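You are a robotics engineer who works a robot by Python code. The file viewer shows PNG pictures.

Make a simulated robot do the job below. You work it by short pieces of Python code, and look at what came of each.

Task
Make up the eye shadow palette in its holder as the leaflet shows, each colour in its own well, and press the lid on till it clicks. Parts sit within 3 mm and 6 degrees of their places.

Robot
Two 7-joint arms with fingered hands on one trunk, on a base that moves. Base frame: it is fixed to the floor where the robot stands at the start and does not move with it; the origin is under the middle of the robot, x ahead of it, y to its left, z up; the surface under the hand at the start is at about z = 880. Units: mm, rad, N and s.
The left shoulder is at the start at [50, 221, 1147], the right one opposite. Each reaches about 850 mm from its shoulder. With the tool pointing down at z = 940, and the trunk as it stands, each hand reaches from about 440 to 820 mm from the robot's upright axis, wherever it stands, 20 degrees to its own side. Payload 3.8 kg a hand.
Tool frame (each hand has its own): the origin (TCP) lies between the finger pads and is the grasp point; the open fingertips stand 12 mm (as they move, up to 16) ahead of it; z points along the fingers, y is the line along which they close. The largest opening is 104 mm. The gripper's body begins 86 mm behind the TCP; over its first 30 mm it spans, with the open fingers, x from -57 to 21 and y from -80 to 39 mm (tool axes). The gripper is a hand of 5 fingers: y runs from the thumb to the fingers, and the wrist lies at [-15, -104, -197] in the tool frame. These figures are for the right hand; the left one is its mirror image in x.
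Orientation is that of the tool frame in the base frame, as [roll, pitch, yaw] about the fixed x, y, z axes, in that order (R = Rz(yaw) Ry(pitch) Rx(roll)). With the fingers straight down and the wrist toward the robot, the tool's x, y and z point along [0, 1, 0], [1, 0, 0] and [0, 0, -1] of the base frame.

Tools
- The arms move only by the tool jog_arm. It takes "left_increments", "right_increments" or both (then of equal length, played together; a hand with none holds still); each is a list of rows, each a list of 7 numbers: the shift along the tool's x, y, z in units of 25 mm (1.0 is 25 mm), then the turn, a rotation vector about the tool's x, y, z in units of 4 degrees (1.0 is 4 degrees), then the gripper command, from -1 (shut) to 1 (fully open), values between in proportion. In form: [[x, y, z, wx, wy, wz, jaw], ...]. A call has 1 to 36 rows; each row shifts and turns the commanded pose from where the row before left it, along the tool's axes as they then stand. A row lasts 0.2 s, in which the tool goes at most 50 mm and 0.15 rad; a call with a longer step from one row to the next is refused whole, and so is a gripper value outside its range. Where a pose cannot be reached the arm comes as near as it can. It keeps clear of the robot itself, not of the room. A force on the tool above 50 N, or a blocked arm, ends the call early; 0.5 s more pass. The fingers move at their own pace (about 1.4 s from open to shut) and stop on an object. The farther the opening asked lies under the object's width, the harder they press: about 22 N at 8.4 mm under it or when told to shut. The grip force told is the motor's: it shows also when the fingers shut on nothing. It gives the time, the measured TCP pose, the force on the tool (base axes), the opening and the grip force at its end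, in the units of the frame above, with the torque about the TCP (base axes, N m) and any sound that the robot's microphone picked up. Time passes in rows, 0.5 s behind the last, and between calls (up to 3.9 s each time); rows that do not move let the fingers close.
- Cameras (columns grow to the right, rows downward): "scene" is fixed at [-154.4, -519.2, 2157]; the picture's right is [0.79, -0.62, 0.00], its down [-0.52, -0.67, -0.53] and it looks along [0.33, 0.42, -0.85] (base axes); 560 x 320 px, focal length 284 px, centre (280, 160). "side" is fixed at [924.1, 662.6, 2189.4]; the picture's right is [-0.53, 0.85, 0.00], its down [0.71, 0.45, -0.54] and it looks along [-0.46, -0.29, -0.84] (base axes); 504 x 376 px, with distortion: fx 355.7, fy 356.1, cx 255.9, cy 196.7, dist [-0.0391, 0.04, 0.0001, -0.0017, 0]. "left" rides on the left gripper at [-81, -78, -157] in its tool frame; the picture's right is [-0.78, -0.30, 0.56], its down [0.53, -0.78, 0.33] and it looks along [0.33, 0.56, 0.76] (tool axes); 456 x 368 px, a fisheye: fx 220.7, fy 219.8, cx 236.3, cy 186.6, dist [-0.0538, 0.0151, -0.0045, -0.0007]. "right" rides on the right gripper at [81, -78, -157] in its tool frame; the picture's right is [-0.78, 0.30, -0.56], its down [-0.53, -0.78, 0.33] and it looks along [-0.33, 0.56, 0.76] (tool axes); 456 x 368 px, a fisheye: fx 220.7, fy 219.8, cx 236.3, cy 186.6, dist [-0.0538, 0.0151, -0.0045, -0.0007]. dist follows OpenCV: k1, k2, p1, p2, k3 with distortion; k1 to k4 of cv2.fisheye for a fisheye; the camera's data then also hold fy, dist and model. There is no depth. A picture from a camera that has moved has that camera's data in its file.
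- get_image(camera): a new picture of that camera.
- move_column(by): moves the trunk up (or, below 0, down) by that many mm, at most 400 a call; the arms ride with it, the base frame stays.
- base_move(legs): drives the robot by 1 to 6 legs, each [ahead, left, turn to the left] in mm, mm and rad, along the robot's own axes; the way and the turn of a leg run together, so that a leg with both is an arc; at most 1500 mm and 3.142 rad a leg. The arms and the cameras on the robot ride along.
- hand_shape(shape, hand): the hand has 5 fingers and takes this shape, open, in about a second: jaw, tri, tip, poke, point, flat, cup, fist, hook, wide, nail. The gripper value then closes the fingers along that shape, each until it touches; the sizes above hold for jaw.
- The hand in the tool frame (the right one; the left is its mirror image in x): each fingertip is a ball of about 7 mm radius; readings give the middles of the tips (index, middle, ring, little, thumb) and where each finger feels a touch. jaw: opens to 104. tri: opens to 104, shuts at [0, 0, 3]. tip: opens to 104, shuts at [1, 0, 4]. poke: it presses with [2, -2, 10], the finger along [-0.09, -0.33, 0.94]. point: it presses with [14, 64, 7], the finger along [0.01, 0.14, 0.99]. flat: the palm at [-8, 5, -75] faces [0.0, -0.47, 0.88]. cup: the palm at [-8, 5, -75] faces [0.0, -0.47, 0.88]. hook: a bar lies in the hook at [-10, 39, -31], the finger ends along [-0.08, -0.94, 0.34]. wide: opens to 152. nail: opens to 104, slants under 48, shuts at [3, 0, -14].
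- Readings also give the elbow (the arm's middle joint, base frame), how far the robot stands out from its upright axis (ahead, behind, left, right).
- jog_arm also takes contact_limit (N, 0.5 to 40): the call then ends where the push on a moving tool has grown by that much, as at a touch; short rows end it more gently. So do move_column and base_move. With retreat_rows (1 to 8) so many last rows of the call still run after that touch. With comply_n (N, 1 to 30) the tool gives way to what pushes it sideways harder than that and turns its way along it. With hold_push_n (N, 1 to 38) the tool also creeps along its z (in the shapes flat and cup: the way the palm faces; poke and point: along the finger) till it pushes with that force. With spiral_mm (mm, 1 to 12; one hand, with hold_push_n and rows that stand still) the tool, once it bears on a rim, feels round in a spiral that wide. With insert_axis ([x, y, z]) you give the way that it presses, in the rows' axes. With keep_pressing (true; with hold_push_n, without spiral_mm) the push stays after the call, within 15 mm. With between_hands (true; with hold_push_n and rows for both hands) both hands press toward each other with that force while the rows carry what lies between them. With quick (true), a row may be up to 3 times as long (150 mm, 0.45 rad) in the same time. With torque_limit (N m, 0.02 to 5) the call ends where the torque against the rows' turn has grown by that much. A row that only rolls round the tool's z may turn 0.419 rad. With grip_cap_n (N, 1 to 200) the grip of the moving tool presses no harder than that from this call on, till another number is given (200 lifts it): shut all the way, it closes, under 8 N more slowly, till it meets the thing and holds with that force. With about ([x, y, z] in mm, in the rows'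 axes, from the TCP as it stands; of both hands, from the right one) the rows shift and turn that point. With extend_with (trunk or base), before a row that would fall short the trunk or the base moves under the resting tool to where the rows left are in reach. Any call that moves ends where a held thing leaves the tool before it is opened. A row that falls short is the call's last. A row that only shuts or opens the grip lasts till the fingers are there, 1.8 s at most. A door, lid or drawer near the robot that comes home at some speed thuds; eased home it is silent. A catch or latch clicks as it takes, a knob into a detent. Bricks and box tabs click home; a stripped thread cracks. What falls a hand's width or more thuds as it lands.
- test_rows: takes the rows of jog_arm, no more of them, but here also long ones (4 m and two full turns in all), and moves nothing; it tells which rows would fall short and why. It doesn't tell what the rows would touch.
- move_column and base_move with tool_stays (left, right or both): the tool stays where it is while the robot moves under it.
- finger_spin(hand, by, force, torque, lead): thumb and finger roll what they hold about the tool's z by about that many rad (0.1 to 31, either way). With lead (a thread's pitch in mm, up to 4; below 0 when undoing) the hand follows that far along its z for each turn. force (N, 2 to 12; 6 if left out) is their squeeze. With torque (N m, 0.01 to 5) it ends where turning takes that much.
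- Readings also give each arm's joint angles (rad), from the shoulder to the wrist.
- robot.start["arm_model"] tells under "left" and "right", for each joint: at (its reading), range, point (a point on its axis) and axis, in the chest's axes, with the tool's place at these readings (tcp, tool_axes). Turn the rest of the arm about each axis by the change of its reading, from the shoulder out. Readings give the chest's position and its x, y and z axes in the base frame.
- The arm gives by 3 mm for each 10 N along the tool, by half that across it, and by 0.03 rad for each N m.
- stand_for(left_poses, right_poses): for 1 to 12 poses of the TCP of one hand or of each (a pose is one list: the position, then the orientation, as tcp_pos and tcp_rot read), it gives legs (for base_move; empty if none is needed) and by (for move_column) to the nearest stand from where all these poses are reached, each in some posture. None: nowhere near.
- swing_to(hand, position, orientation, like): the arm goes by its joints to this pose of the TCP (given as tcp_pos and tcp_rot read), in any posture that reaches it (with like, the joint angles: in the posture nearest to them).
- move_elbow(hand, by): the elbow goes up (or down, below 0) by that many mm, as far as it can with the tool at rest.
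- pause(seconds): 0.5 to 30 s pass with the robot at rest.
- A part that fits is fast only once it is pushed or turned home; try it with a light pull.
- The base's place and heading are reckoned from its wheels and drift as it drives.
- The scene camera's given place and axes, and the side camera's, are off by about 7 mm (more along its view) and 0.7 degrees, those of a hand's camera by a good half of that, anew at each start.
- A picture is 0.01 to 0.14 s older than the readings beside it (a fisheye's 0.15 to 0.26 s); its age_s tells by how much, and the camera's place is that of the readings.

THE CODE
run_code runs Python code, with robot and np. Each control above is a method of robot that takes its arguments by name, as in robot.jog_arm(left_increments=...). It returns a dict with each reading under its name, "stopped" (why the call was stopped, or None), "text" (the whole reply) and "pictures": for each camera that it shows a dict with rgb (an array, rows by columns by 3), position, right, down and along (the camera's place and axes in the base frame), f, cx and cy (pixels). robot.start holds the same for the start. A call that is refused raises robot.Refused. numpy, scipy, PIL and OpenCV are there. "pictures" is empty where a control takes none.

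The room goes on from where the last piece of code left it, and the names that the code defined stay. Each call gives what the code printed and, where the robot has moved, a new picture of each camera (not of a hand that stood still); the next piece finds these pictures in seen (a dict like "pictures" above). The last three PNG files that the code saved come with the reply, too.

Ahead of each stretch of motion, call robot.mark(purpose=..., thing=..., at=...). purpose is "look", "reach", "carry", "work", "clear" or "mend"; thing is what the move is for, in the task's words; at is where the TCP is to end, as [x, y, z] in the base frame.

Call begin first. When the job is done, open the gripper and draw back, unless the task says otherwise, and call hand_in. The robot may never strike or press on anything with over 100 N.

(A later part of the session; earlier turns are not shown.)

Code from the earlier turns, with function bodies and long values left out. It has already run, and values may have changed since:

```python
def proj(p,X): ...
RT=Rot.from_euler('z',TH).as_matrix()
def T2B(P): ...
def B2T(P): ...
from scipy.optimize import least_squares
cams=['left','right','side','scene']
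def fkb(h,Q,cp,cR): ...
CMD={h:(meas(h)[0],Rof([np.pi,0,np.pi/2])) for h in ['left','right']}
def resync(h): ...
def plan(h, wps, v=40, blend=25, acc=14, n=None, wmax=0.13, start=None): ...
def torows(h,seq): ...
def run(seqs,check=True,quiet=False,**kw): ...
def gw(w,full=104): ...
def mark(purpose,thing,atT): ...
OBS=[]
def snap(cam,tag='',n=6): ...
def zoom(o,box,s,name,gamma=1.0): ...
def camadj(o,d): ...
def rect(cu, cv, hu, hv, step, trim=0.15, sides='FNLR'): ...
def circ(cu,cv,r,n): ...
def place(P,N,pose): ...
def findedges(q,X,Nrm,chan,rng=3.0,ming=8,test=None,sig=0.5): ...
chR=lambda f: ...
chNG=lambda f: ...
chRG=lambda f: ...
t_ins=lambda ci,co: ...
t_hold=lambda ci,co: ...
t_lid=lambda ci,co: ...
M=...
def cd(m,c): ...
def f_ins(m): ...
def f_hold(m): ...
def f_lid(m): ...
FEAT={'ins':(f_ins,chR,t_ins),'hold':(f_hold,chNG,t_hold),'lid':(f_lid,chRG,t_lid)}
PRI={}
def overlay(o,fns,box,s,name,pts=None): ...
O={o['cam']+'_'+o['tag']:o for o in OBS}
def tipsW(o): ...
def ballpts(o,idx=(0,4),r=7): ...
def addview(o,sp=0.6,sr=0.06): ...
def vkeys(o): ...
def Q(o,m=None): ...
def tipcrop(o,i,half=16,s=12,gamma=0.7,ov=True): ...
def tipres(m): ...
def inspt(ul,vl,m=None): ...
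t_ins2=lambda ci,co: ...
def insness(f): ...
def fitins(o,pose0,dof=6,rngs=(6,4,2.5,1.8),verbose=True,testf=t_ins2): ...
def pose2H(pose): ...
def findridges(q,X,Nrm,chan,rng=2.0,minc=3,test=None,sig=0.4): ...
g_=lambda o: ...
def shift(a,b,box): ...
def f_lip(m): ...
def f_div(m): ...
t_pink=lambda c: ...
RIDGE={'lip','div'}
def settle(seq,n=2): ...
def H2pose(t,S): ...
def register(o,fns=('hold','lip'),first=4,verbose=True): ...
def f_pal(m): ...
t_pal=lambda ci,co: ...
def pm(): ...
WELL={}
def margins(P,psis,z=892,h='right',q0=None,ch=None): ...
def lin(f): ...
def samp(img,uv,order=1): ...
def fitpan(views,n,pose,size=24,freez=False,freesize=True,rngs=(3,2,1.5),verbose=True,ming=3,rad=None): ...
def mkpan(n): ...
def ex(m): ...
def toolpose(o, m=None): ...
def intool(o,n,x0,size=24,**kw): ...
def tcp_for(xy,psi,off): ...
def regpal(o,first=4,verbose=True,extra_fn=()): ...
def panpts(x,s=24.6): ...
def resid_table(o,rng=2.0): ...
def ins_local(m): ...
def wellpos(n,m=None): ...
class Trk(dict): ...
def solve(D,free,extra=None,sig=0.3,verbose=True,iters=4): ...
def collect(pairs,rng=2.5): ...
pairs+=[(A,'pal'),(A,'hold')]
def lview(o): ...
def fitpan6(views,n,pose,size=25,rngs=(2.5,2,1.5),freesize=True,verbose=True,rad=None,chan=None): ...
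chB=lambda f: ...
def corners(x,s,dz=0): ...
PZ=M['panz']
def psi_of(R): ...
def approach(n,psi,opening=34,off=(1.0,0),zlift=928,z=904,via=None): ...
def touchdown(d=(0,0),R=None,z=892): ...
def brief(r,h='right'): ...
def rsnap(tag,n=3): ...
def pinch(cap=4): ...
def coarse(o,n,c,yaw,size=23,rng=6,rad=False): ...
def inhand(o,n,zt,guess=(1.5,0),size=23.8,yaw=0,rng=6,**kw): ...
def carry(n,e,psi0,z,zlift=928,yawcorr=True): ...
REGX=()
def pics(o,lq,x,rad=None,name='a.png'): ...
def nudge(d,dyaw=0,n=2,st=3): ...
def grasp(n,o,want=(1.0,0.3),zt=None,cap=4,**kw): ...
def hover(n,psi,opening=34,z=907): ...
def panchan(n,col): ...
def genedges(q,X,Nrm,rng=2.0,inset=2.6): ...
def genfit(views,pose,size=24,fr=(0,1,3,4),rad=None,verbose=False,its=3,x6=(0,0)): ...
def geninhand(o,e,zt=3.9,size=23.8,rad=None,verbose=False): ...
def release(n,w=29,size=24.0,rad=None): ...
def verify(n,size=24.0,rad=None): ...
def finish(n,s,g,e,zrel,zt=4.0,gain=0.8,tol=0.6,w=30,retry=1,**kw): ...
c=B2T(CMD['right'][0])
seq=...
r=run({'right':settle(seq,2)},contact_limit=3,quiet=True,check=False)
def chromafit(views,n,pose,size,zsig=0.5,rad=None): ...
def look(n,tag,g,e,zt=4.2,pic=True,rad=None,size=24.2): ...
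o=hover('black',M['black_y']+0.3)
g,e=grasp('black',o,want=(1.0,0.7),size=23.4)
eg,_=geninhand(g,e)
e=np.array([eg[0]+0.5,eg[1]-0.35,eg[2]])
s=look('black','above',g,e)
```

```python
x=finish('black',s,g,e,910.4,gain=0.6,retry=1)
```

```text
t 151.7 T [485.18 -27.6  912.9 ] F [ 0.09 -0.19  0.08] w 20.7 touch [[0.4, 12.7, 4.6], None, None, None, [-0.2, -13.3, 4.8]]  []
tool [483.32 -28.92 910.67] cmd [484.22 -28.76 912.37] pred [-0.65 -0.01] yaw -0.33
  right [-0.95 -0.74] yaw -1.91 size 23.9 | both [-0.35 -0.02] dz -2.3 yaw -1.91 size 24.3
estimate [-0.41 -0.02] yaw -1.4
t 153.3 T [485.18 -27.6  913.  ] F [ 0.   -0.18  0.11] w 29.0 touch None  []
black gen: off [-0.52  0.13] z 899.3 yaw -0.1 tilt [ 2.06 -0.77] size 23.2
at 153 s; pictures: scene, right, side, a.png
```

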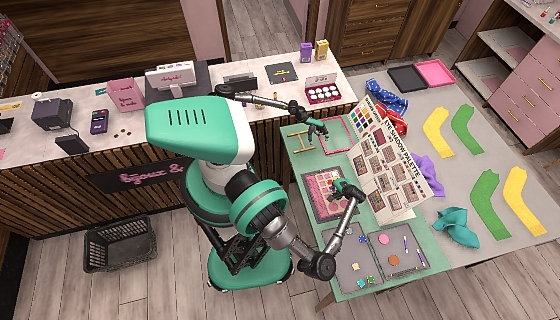

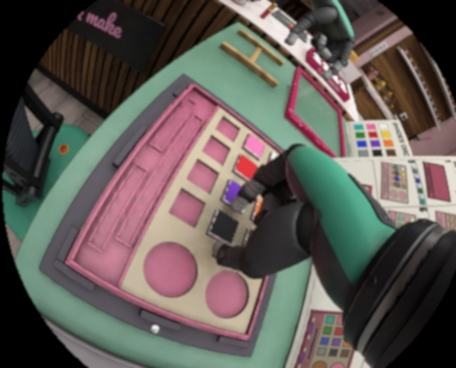

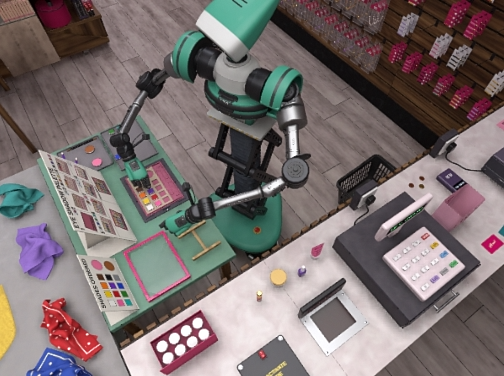

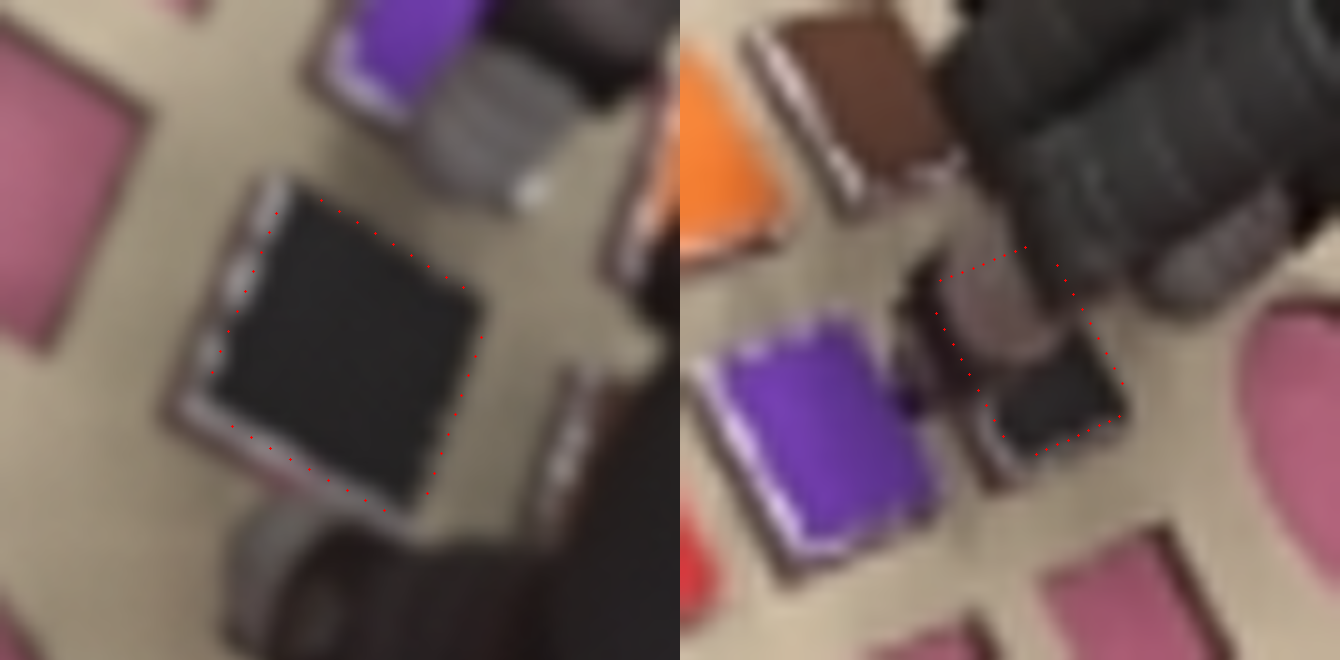

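```python
M.update(sbU=-54.0,sbW=12.9,sbL=152,saU=-71.8,saV=52.3,saW=12.9,saL=80,sz=892.0)
def f_slot(m):
    P=[];N=[]
    for p,n in [rect(m['sbU'],0,m['sbW']/2,m['sbL']/2,16,sides='N'),rect(m['sbU'],0,m['sbW']/2,m['sbL']/2,3,sides='LR')]+[rect(m['saU'],s*m['saV'],m['saW']/2,m['saL']/2,k,sides=sd) for s in(1,-1) for k,sd in((10,'FN'),(3,'LR'))]+[rect(m['sbU'],0,m['sbW']/2,m['sbL']/2,16,sides='F')]:
        P.append(p);N.append(n)
    return place(np.vstack(P),np.vstack(N),[m['bu'],m['bv'],m['sz'],m['byaw']])
t_pink2=lambda c:(c[:,0]>120)&(c[:,0]-c[:,1]>45)
FEAT['slot']=(f_slot,FEAT['lip'][1],t_pink2); RIDGE.add('slot'); FEAT['lip']=(f_lip,FEAT['lip'][1],t_pink2)
rec=[o for o in OBS if o['cam']=='right' and o['tag'] in('above_orange','above_brown','above_yellow','above_pink','above_purple','above_red','above_black','rel_black')]
lrec=[o for o in OBS if o['cam']=='left' and o['tag'] in('above_orange','above_brown','above_purple')]
lp=snap('left','now',3); lview(lp)
for o in lrec:
    for k in range(6): PRI['v%d_%d'%(o['id'],k)]=(0,1.5 if k<3 else 0.12)
pairs2=[pr for pr in pairs if not(pr[1]=='pal' and pr[0]['id']<25) and not pr[1].startswith('pan_')]
pairs2+=[(o,fn) for o in rec for fn in('pal','hold')]+[(o,fn) for o in lrec for fn in('pal','hold')]+[(o,'slot') for o in [O['left_insdown'],O['left_insabove'],O['left_carryinsert2']]]
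fixed=['pitchU','pitchV','wellU','wellV','c4','rU','rV','rD','iW','iL']+[c+str(k) for c in cams for k in range(6)]
free2=['pu','pv','pyaw','sbU','sbW','sbL','saU','saV','saW','saL','sz']+sum([vkeys(o) for o in rec+lrec],[])
pairs2=[pr for pr in pairs2 if any(pr[0] is o for o in rec+lrec) or pr[1]=='slot']
for it in range(3):
    D=collect(pairs2,2.0 if it else 2.5); solve(D,free2,verbose=it==2)
print([(o['tag'],fn,int(ok.sum())) for o,fn,E,n,ok in D if fn!='pal'])
overlay(O['left_insdown'],['slot','lip'],(150,275,400,368),6,'a.png'); overlay(rec[-1],['slot','lip','hold','pal'],(30,60,300,368),4,'b.png');
```

```text
pu=482.98(0.04) pv=-5.15(0.06) pyaw=0.04(0.03) sbU=-53.70(0.05) sbW=12.46(0.09) sbL=155.17(0.25) saU=-71.82(0.06) saV=53.18(0.08) saW=12.49(0.09) saL=80.79(0.17) sz=890.94(0.15)
right above_orange pal 199 mad 0.16; right above_brown pal 187 mad 0.17; right above_yellow pal 186 mad 0.13; right above_pink pal 137 mad 0.18; right above_purple pal 143 mad 0.12; right above_red pal 109 mad 0.24; right above_black pal 135 mad 0.15; right rel_black pal 134 mad 0.13; left above_orange pal 200 mad 0.10; left above_brown pal 200 mad 0.14; left above_purple pal 139 mad 0.17; 
[('above_orange', 'hold', 75), ('above_brown', 'hold', 58), ('above_yellow', 'hold', 59), ('above_pink', 'hold', 53), ('above_purple', 'hold', 68), ('above_red', 'hold', 84), ('above_black', 'hold', 98), ('rel_black', 'hold', 98), ('above_orange', 'hold', 50), ('above_brown', 'hold', 57), ('above_purple', 'hold', 53), ('insdown', 'slot', 88), ('insabove', 'slot', 88), ('carryinsert2', 'slot', 44)]
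at 153 s; pictures: a.png, b.png
```

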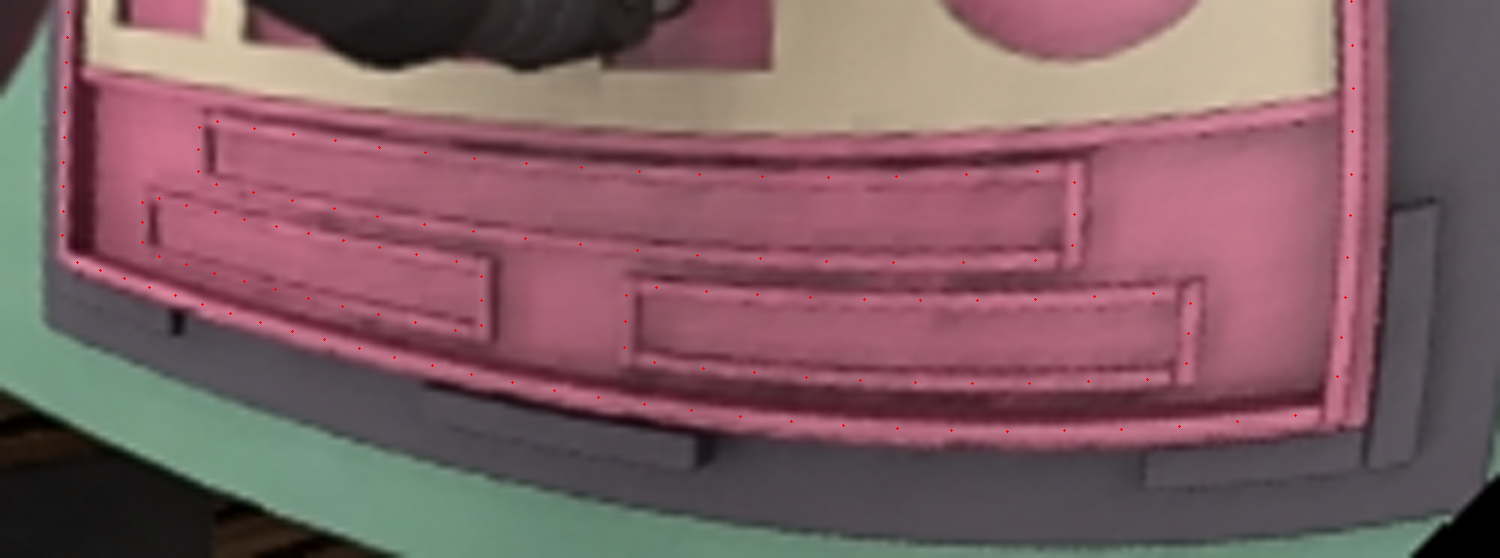

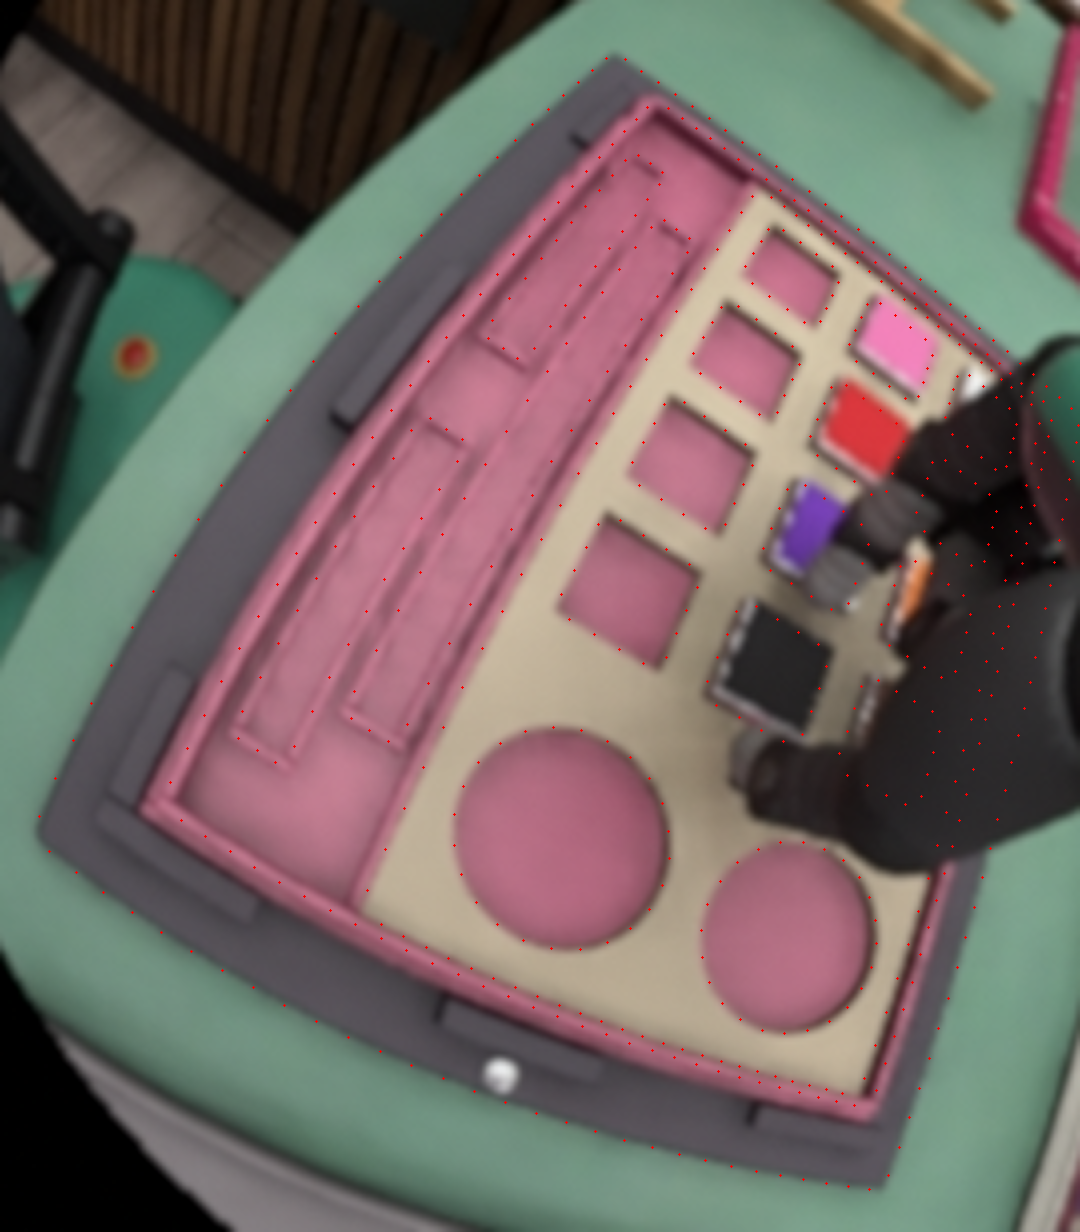

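```python
FILLED={'white','yellow','orange','brown','pink','red','purple','black'}
def palmask():
    m=np.ones(96+192+48,bool); m[:96]=False
    for n in FILLED:
        if n in WELL: i,j=WELL[n]; k=96+((i+1)*4+j)*16; m[k:k+16]=False
        else: k=288+(24 if n=='rpink' else 0); m[k:k+24]=False
    return m
def regpal(o,first=4,verbose=True,extra_fn=('hold',)):
    for it in range(3):
        rng=first if it==0 else 1.8
        f,ch,ts=FEAT['pal']; X,N=f(M); E,n,ok=findedges(Q(o),X,N,ch,rng,ming=3,test=ts); ok&=palmask()
        D=[(o,'pal',E,n,ok)]+collect([(o,fn) for fn in extra_fn if it>0 or fn=='hold'],rng)
        solve(D,vkeys(o),verbose=verbose and it==2,sig=0.2,iters=3)
REGX=('hold',)
o=hover('teal',M['teal_y']+0.5,opening=33)
g,e=grasp('teal',o,want=(1.0,0.5),size=24.4)
carry('teal',e,90,910.5)
s=look('teal','above',g,e)
x=finish('teal',s,g,e,907.8,gain=0.7,retry=1)
```

```text
t 157.0 T [ 448.12 -433.41  905.9 ] F [ 0.36 -0.03 -0.15] w 30.6 touch None  []
   teal [ 451.05 -430.79  891.64   16.39   24.38] [36] mad 0.09
seen at [0.7  3.52 0.9 ]
t 158.6 T [ 451.9  -433.05  895.6 ] F [0.1  0.26 1.  ] w 31.2 touch [[2.7, 25.1, 12.3], None, None, None, None] STOP []
t 159.3 T [ 451.92 -432.6   896.1 ] F [ 0.39 -0.07  1.52] w 19.7 touch [[0.8, 16.9, 8.5], None, None, None, [0.3, -12.3, 4.1]]  []
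   teal [ 448.76 -429.75  891.59   16.89   24.21] [34] mad 0.18
in hand [1.84 0.45 0.54]
t 164.1 T [443.34  85.33 912.6 ] F [-0.26  0.28  0.15] w 19.7 touch [[1.3, 12.7, 4.1], None, None, None, [0.0, -12.8, 2.9]]  []
tool [444.78  84.84 910.29] cmd [446.75  83.44 910.5 ] pred [-1.96  1.42] yaw -0.24
  right [-2.22  1.41] yaw 3.19 size 23.4 | both [-2.54  1.29] dz 0.1 yaw 3.26 size 23.4
t 165.0 T [445.32  83.59 908.9 ] F [-0.3  -0.01  0.21] w 19.7 touch [[1.4, 13.0, 4.1], None, None, None, [-0.6, -13.1, 3.4]]  []
tool [446.98  83.33 908.04] cmd [448.45  82.52 908.01] pred [ 0.24 -0.03] yaw -2.29
  right [0.45 0.05] yaw 2.67 size 23.7 | both [ 0.4  -0.35] dz 0.1 yaw -0.37 size 24.2
estimate [ 0.37 -0.28] yaw -0.9
t 166.7 T [447.74  83.56 909.1 ] F [ 0.09 -0.7   0.26] w 27.9 touch [[4.0, 25.0, 11.4], None, None, None, None]  []
teal gen: off [ 0.1  -0.24] z 898.8 yaw -0.7 tilt [ 1.21 -3.41] size 22.9
teal chroma: off [ 0.01 -0.25] z 897.8 yaw -0.7 tilt [-1.17 -2.22] size 24.4
at 167 s; pictures: scene, right, side, b.png, a.png
```

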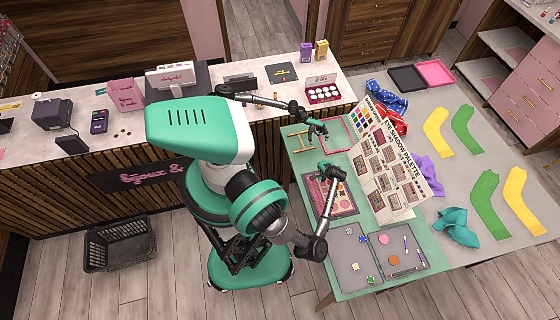

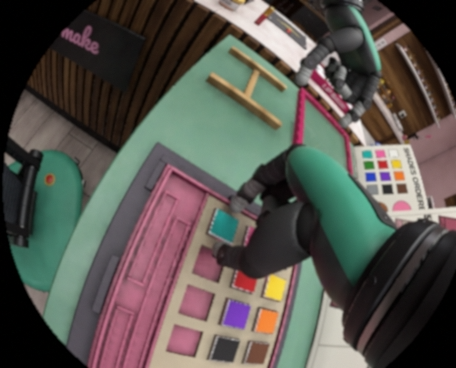

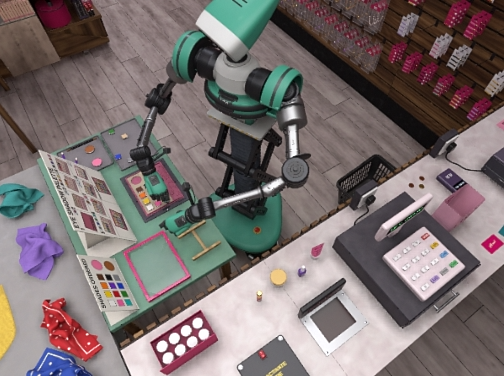

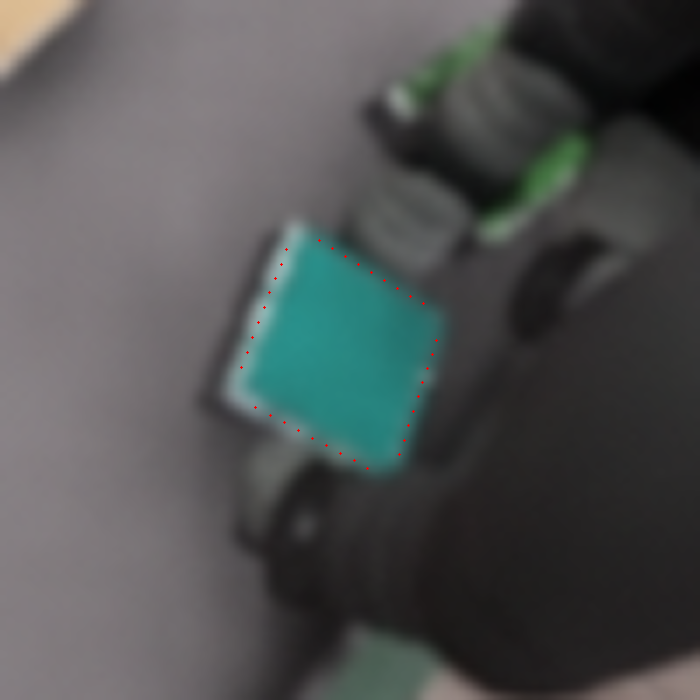

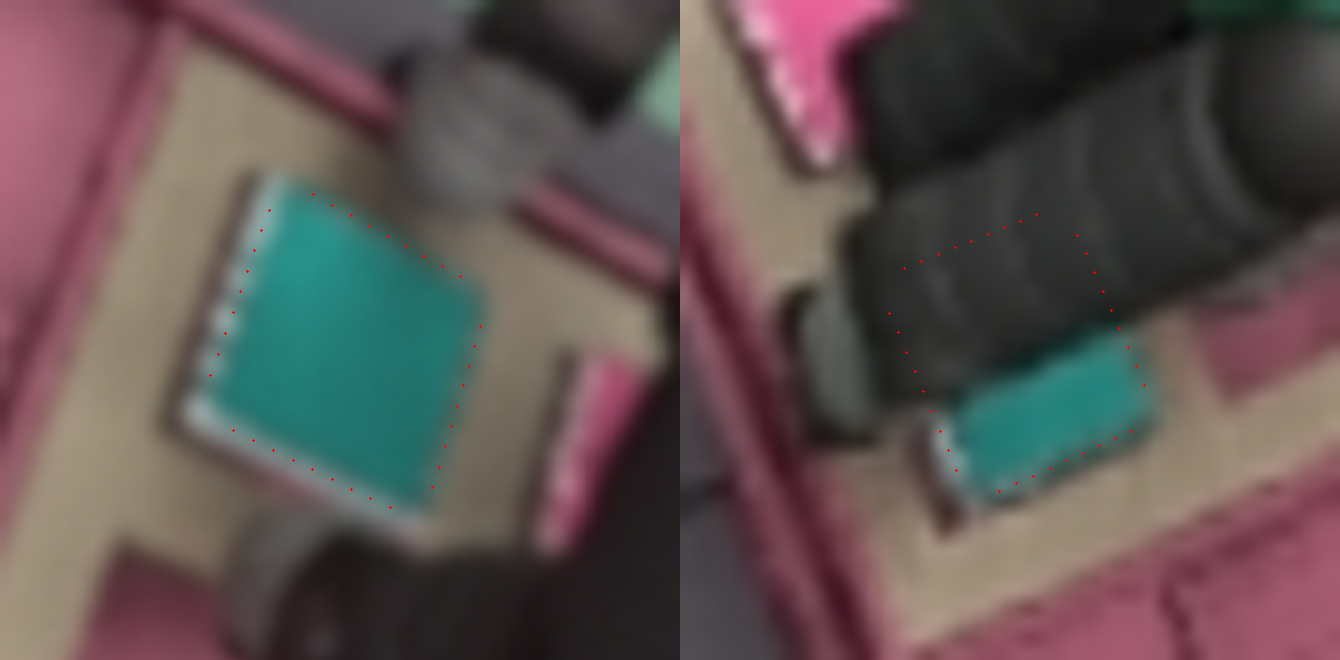

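```python
FILLED.add('teal')
o=hover('blue',M['blue_y']+90.5)
g,e=grasp('blue',o,want=(0.0,0.3),size=24.4)
carry('blue',e,90,908.5)
s=look('blue','above',g,e)
x=finish('blue',s,g,e,905.8,gain=0.7,retry=1)
```

```text
t 170.1 T [ 527.57 -261.48  906.4 ] F [ 0.02  0.39 -0.13] w 30.5 touch None  []
   blue [ 528.72 -260.95  891.64   80.41   24.43] [35] mad 0.11
seen at [-0.22  0.61  1.23]
t 171.7 T [ 529.58 -260.59  896.  ] F [-0.93  0.13  0.6 ] w 36.1 touch [None, None, None, None, [4.2, -27.9, 12.3]] STOP []
t 172.8 T [ 529.14 -260.57  896.2 ] F [ 0.12 -0.1   0.68] w 25.8 touch [[0.8, 14.9, 4.1], None, None, None, [1.5, -14.2, 4.3]]  []
   blue [ 527.75 -261.06  891.62   82.24   23.79] [32] mad 0.29
in hand [0.2  0.71 1.78]
t 176.4 T [445.01  10.49 907.4 ] F [ 0.27 -0.07 -0.18] w 20.0 touch [[0.4, 14.1, 4.6], None, None, None, [-0.2, -12.2, 3.9]]  []
tool [444.85  10.54 907.24] cmd [445.14   9.08 908.5 ] pred [-0.28  1.47] yaw -0.46
  right [-0.93  2.54] yaw 4.44 size 23.4 | both [-0.78  2.55] dz -0.0 yaw 3.91 size 23.4
t 177.3 T [444.32   8.33 908.8 ] F [ 0.02  0.5  -0.18] w 20.0 touch [[-0.1, 14.5, 3.4], None, None, None, [0.3, -11.9, 4.2]]  []
tool [444.53   8.42 907.43] cmd [445.61   7.45 907.06] pred [-0.57 -0.64] yaw -3.04
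  right [-0.59 -0.48] yaw -5.37 size 23.9 | both [-0.7  -0.33] dz -0.1 yaw -4.50 size 23.9
estimate [-0.67 -0.39] yaw -4.1
t 178.1 T [445.42   8.81 906.9 ] F [ 0.33  0.11 -0.15] w 20.0 touch [[0.4, 14.1, 3.8], None, None, None, [0.4, -12.6, 3.3]]  []
tool [445.68   8.09 907.61] cmd [446.08   7.72 907.06] pred [ 0.53 -0.98] yaw 1.14
  right [-0.26 -0.14] yaw 6.46 size 23.2 | both [-0.35 -0.2 ] dz -0.1 yaw 1.13 size 22.8
estimate [-0.17 -0.36] yaw 1.1
t 179.8 T [445.42   8.81 906.9 ] F [ 0.19 -0.2  -0.17] w 28.6 touch None  []
blue gen: off [-0.2  -0.02] z 897.7 yaw 1.7 tilt [ 1.99 -5.1 ] size 23.6
blue chroma: off [0.94 1.  ] z 895.2 yaw 0.7 tilt [ 1.01 -2.41] size 24.8
at 180 s; pictures: scene, right, side, b.png, a.png
```

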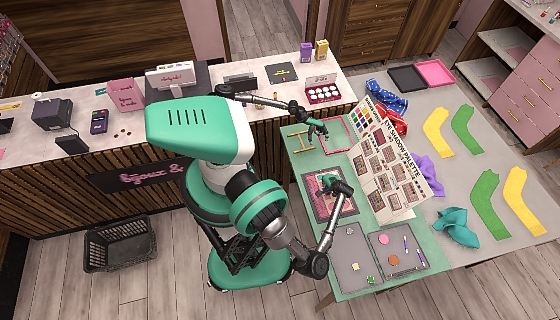

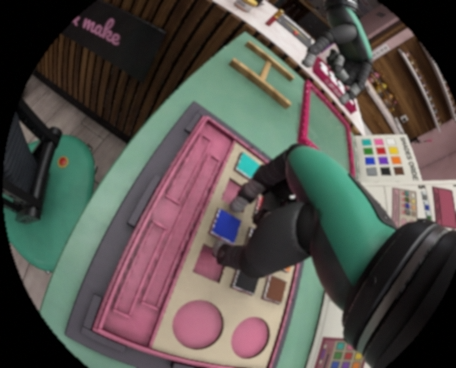

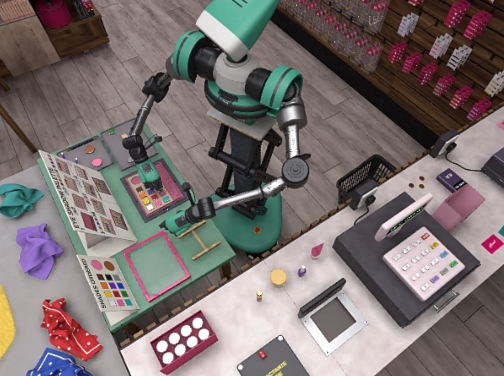

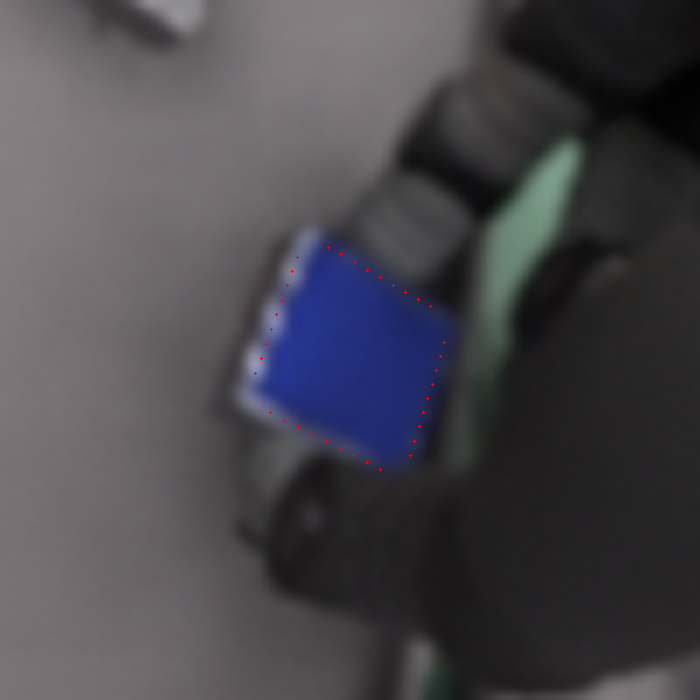

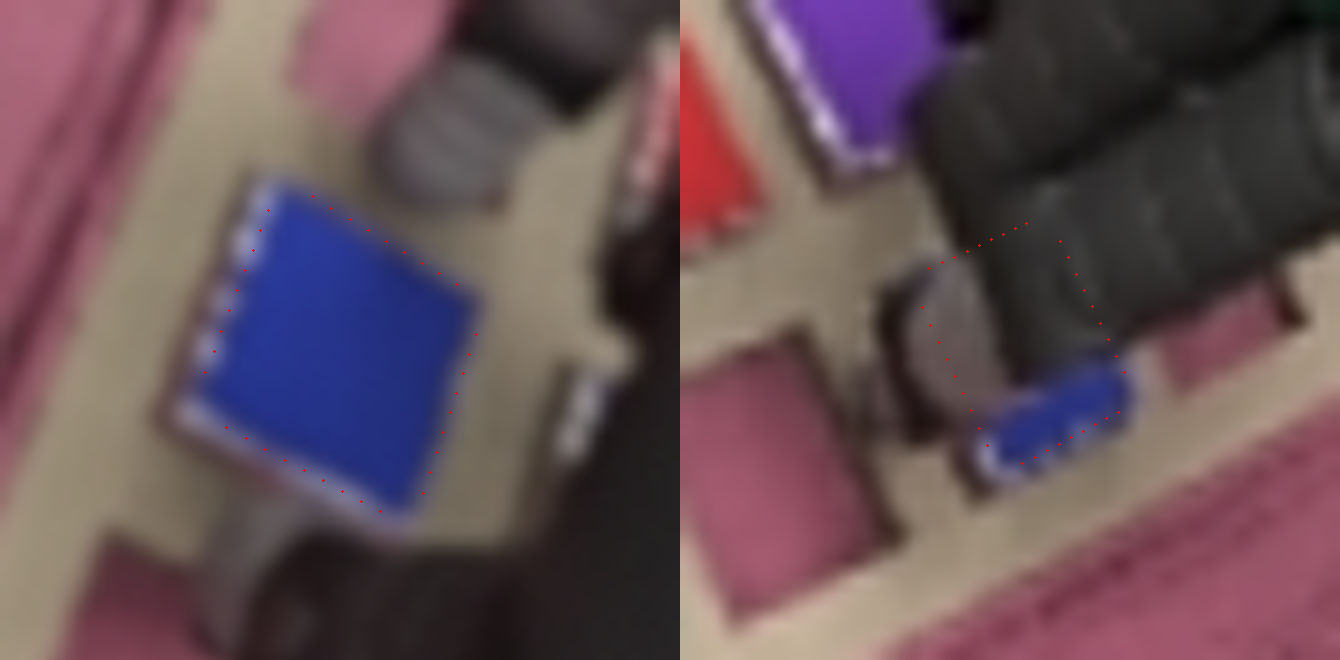

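```python
FILLED.add('blue')
def chromafit(views,n,pose,size,zsig=0.5,rad=None,dbg=False):
    x=np.r_[pose[:4],size].astype(float); z0=pose[2]; fr=[0,1,2,4]+([] if rad else [3])
    def mod(x):
        P,N=rect(0,0,x[4]/2,x[4]/2,14,trim=0.1) if not rad else circ(0,0,x[4]/2,56); return place(P,N,x[:4])
    for rng in (2.0,1.5,1.2):
        DD=[]
        for o in views:
            q=Q(o); col=samp(views[0]['f32'],proj(Q(views[0]),T2B(x[:3]))[None])[0]; X,N=mod(x); ch=panchan(n,col)
            E,nn,ok=findedges(q,X,N,ch,rng,ming=6,sig=0.6)
            ci=samp(o['f32'],proj(q,X-3.2*N)); cn=col/np.linalg.norm(col); ok&=np.linalg.norm(ci/np.linalg.norm(ci,axis=1,keepdims=True)-cn,axis=1)<0.15
            if o['cam']=='right' and 'rel' not in o['tag']:
                p,R=toolpose(o); t=(X-p)@R; ok&=~((t[:,1]<-8)&(t[:,0]<6))   # hidden by the thumb
            DD.append((q,E,nn,ok))
        def res(y):
            z=x.copy(); z[fr]=y; X=mod(z)[0]
            e=np.concatenate([np.sum((proj(q,X[ok])-E[ok])*nn[ok],1) for q,E,nn,ok in DD])
            return np.r_[np.sign(e)*np.sqrt(0.5*(np.sqrt(1+e*e/0.25)-1)),(z[2]-z0)/zsig*0.7,(z[4]-size)*1.5]
        s=least_squares(res,x[fr],x_scale=1.0); x[fr]=s.x
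    if dbg: print([int(d[3].sum()) for d in DD],end=' ')
    return x
for n,e0 in [('blue',e),('teal',(1.84,0.45,0.54))]:
    for o_ in OBS:
        if o_['cam']=='right' and o_['tag'] in('grip_'+n,'above_'+n,'low_'+n):
            p,R=toolpose(o_); c=B2T(p+R@np.array([e0[0],e0[1],4.2])); x=chromafit([o_],n,[*c,psi_of(R)+e0[2]],24.3,dbg=True)
            print(o_['tag'],R.T@(T2B(x[:3])-p),'yaw in hand %.2f'%(x[3]-psi_of(R)),'size %.2f'%x[4], 'psi %.1f'%psi_of(R))
```

```text
[44] grip_blue [0.17 0.55 4.21] yaw in hand -0.12 size 24.23 psi 80.5
[43] above_blue [-0.28  0.87  4.12] yaw in hand 0.25 size 24.75 psi 87.8
[44] low_blue [-0.21  0.93  4.13] yaw in hand -0.05 size 24.70 psi 85.2
[43] low_blue [-0.25  0.91  4.12] yaw in hand 0.11 size 24.78 psi 89.4
[45] grip_teal [1.73 0.46 4.19] yaw in hand 0.13 size 24.38 psi 16.3
[44] above_teal [ 1.37 -0.17  4.13] yaw in hand 1.00 size 24.67 psi 89.3
[44] low_teal [ 1.48 -0.06  4.16] yaw in hand 1.10 size 24.50 psi 87.2
at 180 s; pictures: none, as the robot has not moved
```

```python
_inhand0=inhand
def inhand(o,n,zt,guess=(1.5,0),size=24.4,yaw=0,rng=6,rad=None,**kw):
    if n in('black','grey','white'): return _inhand0(o,n,zt,guess,size,yaw,rng,**kw)
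    p,R=toolpose(o); c=B2T(p+R@np.array([guess[0],guess[1],zt])); c=coarse(o,n,c,psi_of(R)+yaw,size,rng,rad=rad is not None)
    x=chromafit([o],n,[*c,psi_of(R)+yaw],size,zsig=0.05,rad=rad); t=R.T@(T2B(x[:3])-p); o['x']=x
    return np.array([t[0],t[1],x[3]-psi_of(R)])
o=hover('green',-13.0)
g,e=grasp('green',o,want=(1.5,0.3),size=24.4)
carry('green',e,90,913.5)
s=look('green','above',g,e,size=24.5)
x=finish('green',s,g,e,910.4,gain=0.75,retry=1,size=24.5)
```

```text
t 184.2 T [ 492.29 -430.9   906.7 ] F [-0.25  0.46  0.37] w 30.7 touch None  []
seen at [4.01 2.52 1.66]
t 186.0 T [ 494.   -428.83  896.8 ] F [-0.79 -0.68  0.3 ] w 32.5 touch [[2.6, 26.0, 12.7], None, None, None, None] STOP []
t 187.3 T [ 493.85 -429.    897.1 ] F [0.41 0.08 1.3 ] w 19.2 touch [[0.6, 14.3, 6.3], None, None, None, [-0.2, -13.0, 3.9]]  []
in hand [ 1.16 -0.4   0.59]
t 192.0 T [444.58  48.48 912.8 ] F [-0.14 -0.3  -0.44] w 19.2 touch [[0.3, 12.7, 4.1], None, None, None, [0.2, -13.2, 4.0]]  []
tool [445.61  47.24 911.63] cmd [446.1   47.24 913.5 ] pred [-0.51  0.  ] yaw -0.48
  right [0.12 0.51] yaw -2.11 size 25.2 | both [0.11 0.52] dz 0.1 yaw -1.69 size 25.2
t 192.9 T [445.04  46.71 912.  ] F [-0.07 -0.21 -0.15] w 19.2 touch [[-0.2, 12.6, 3.3], None, None, None, [-0.2, -13.9, 3.5]]  []
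tool [445.94  46.66 910.64] cmd [446.11  46.93 912.27] pred [-0.17 -0.62] yaw 1.02
  right [ 0.07 -0.11] yaw -0.26 size 24.8 | both [0.01 0.09] dz -0.2 yaw 1.02 size 24.5
estimate [-0.03 -0.05] yaw 1.0
t 194.5 T [445.09  46.84 912.2 ] F [ 0.21  0.08 -0.01] w 27.5 touch None  []
green gen: off [-0.5  -0.47] z 900.7 yaw -0.4 tilt [-0.37  1.14] size 23.4
green chroma: off [1.11 1.12] z 896.3 yaw 0.2 tilt [-0.23 -4.56] size 24.6
at 195 s; pictures: scene, right, side, b.png, a.png
```

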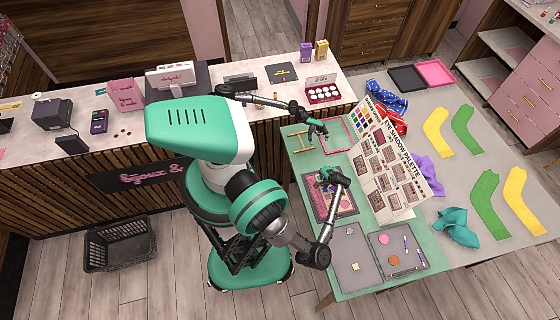

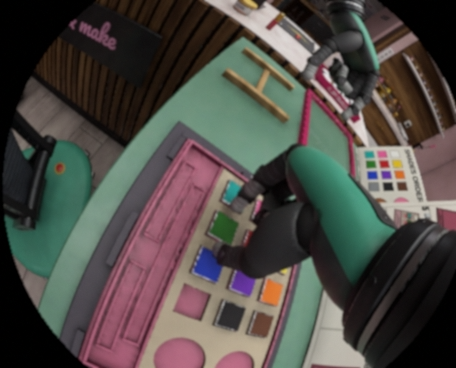

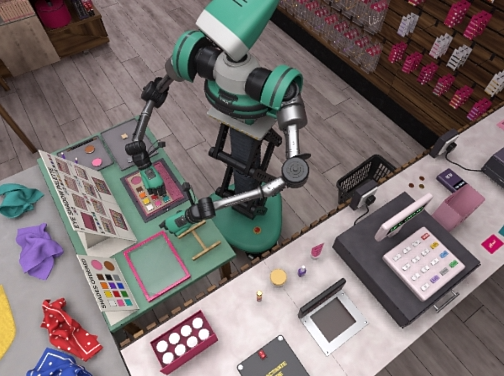

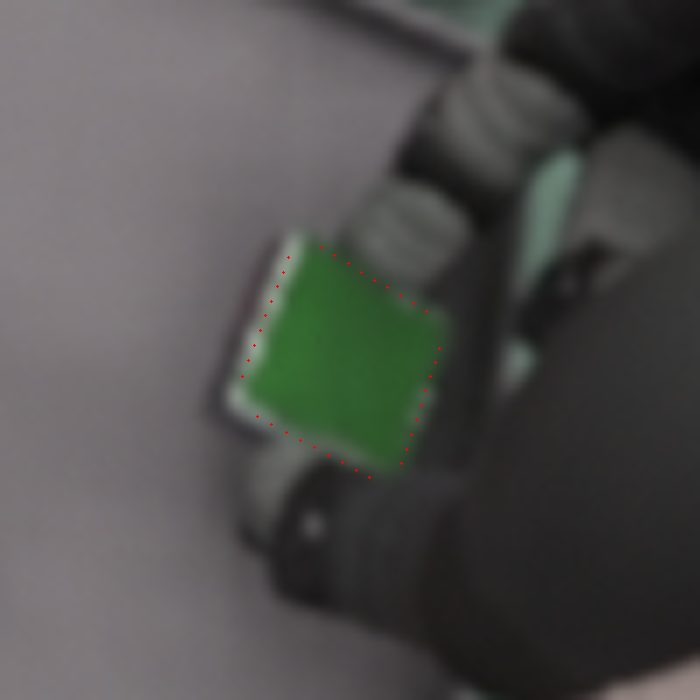

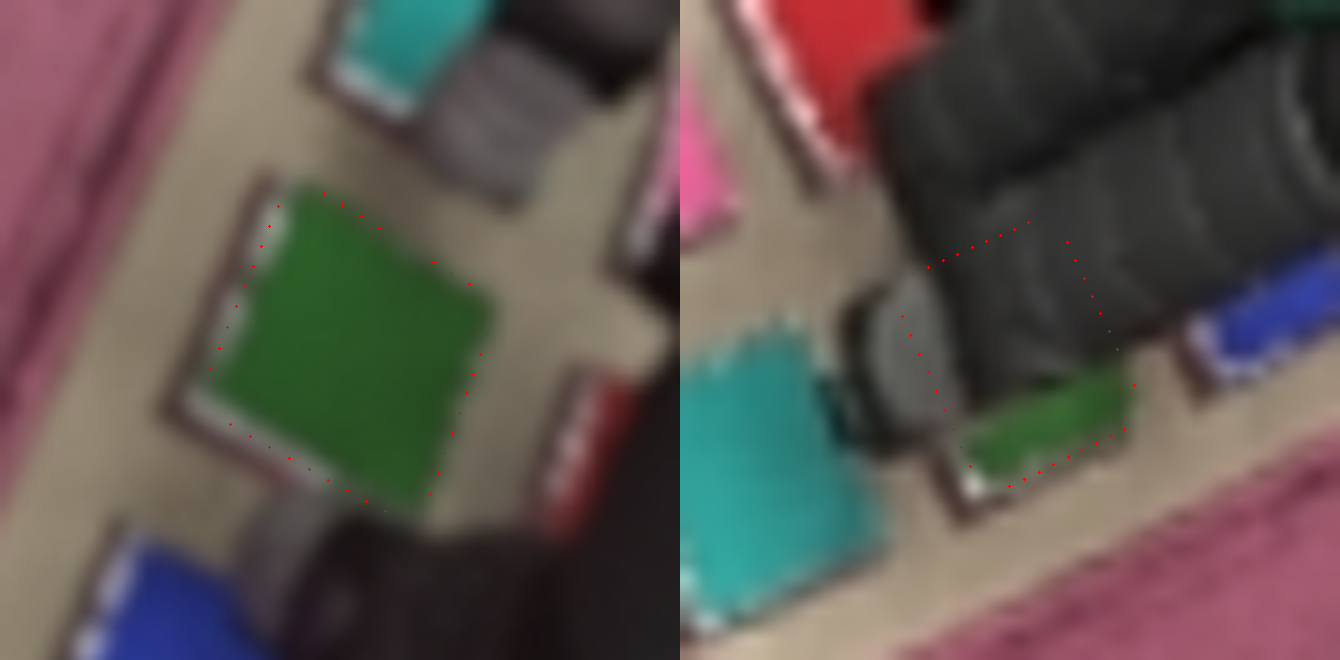

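```python
FILLED.add('green')
o=hover('grey',M['grey_y']+90)
lp=snap('left','check11',6); lview(lp)
def checkall(lp,name='a.png',box=(310,160,440,275),s=11):
    X=np.vstack([panpts([*wellpos(n),898,M['pyaw']],24.2) if n in WELL else place(*circ(0,0,22,40),[*wellpos(n),898,0])[0] for n in FILLED])
    overlay(lp,[],box,s,name,X)
checkall(lp)
p,R=toolpose(o); print(inhand(o,'grey',p[2]-PZ,size=25)); overlay(o,[],(180,175,280,275),7,'b.png',panpts(o['x'][:4],o['x'][4]));
```

```text
t 197.4 T [ 484.66 -213.01  906.6 ] F [-0.05 -0.12 -0.18] w 29.6 touch None  []
   grey [ 485.2  -212.95  891.64   80.58   25.32] [24] mad 0.14
[-0.88  0.9  -1.17]
at 197 s; pictures: scene, right, side, a.png, b.png
```

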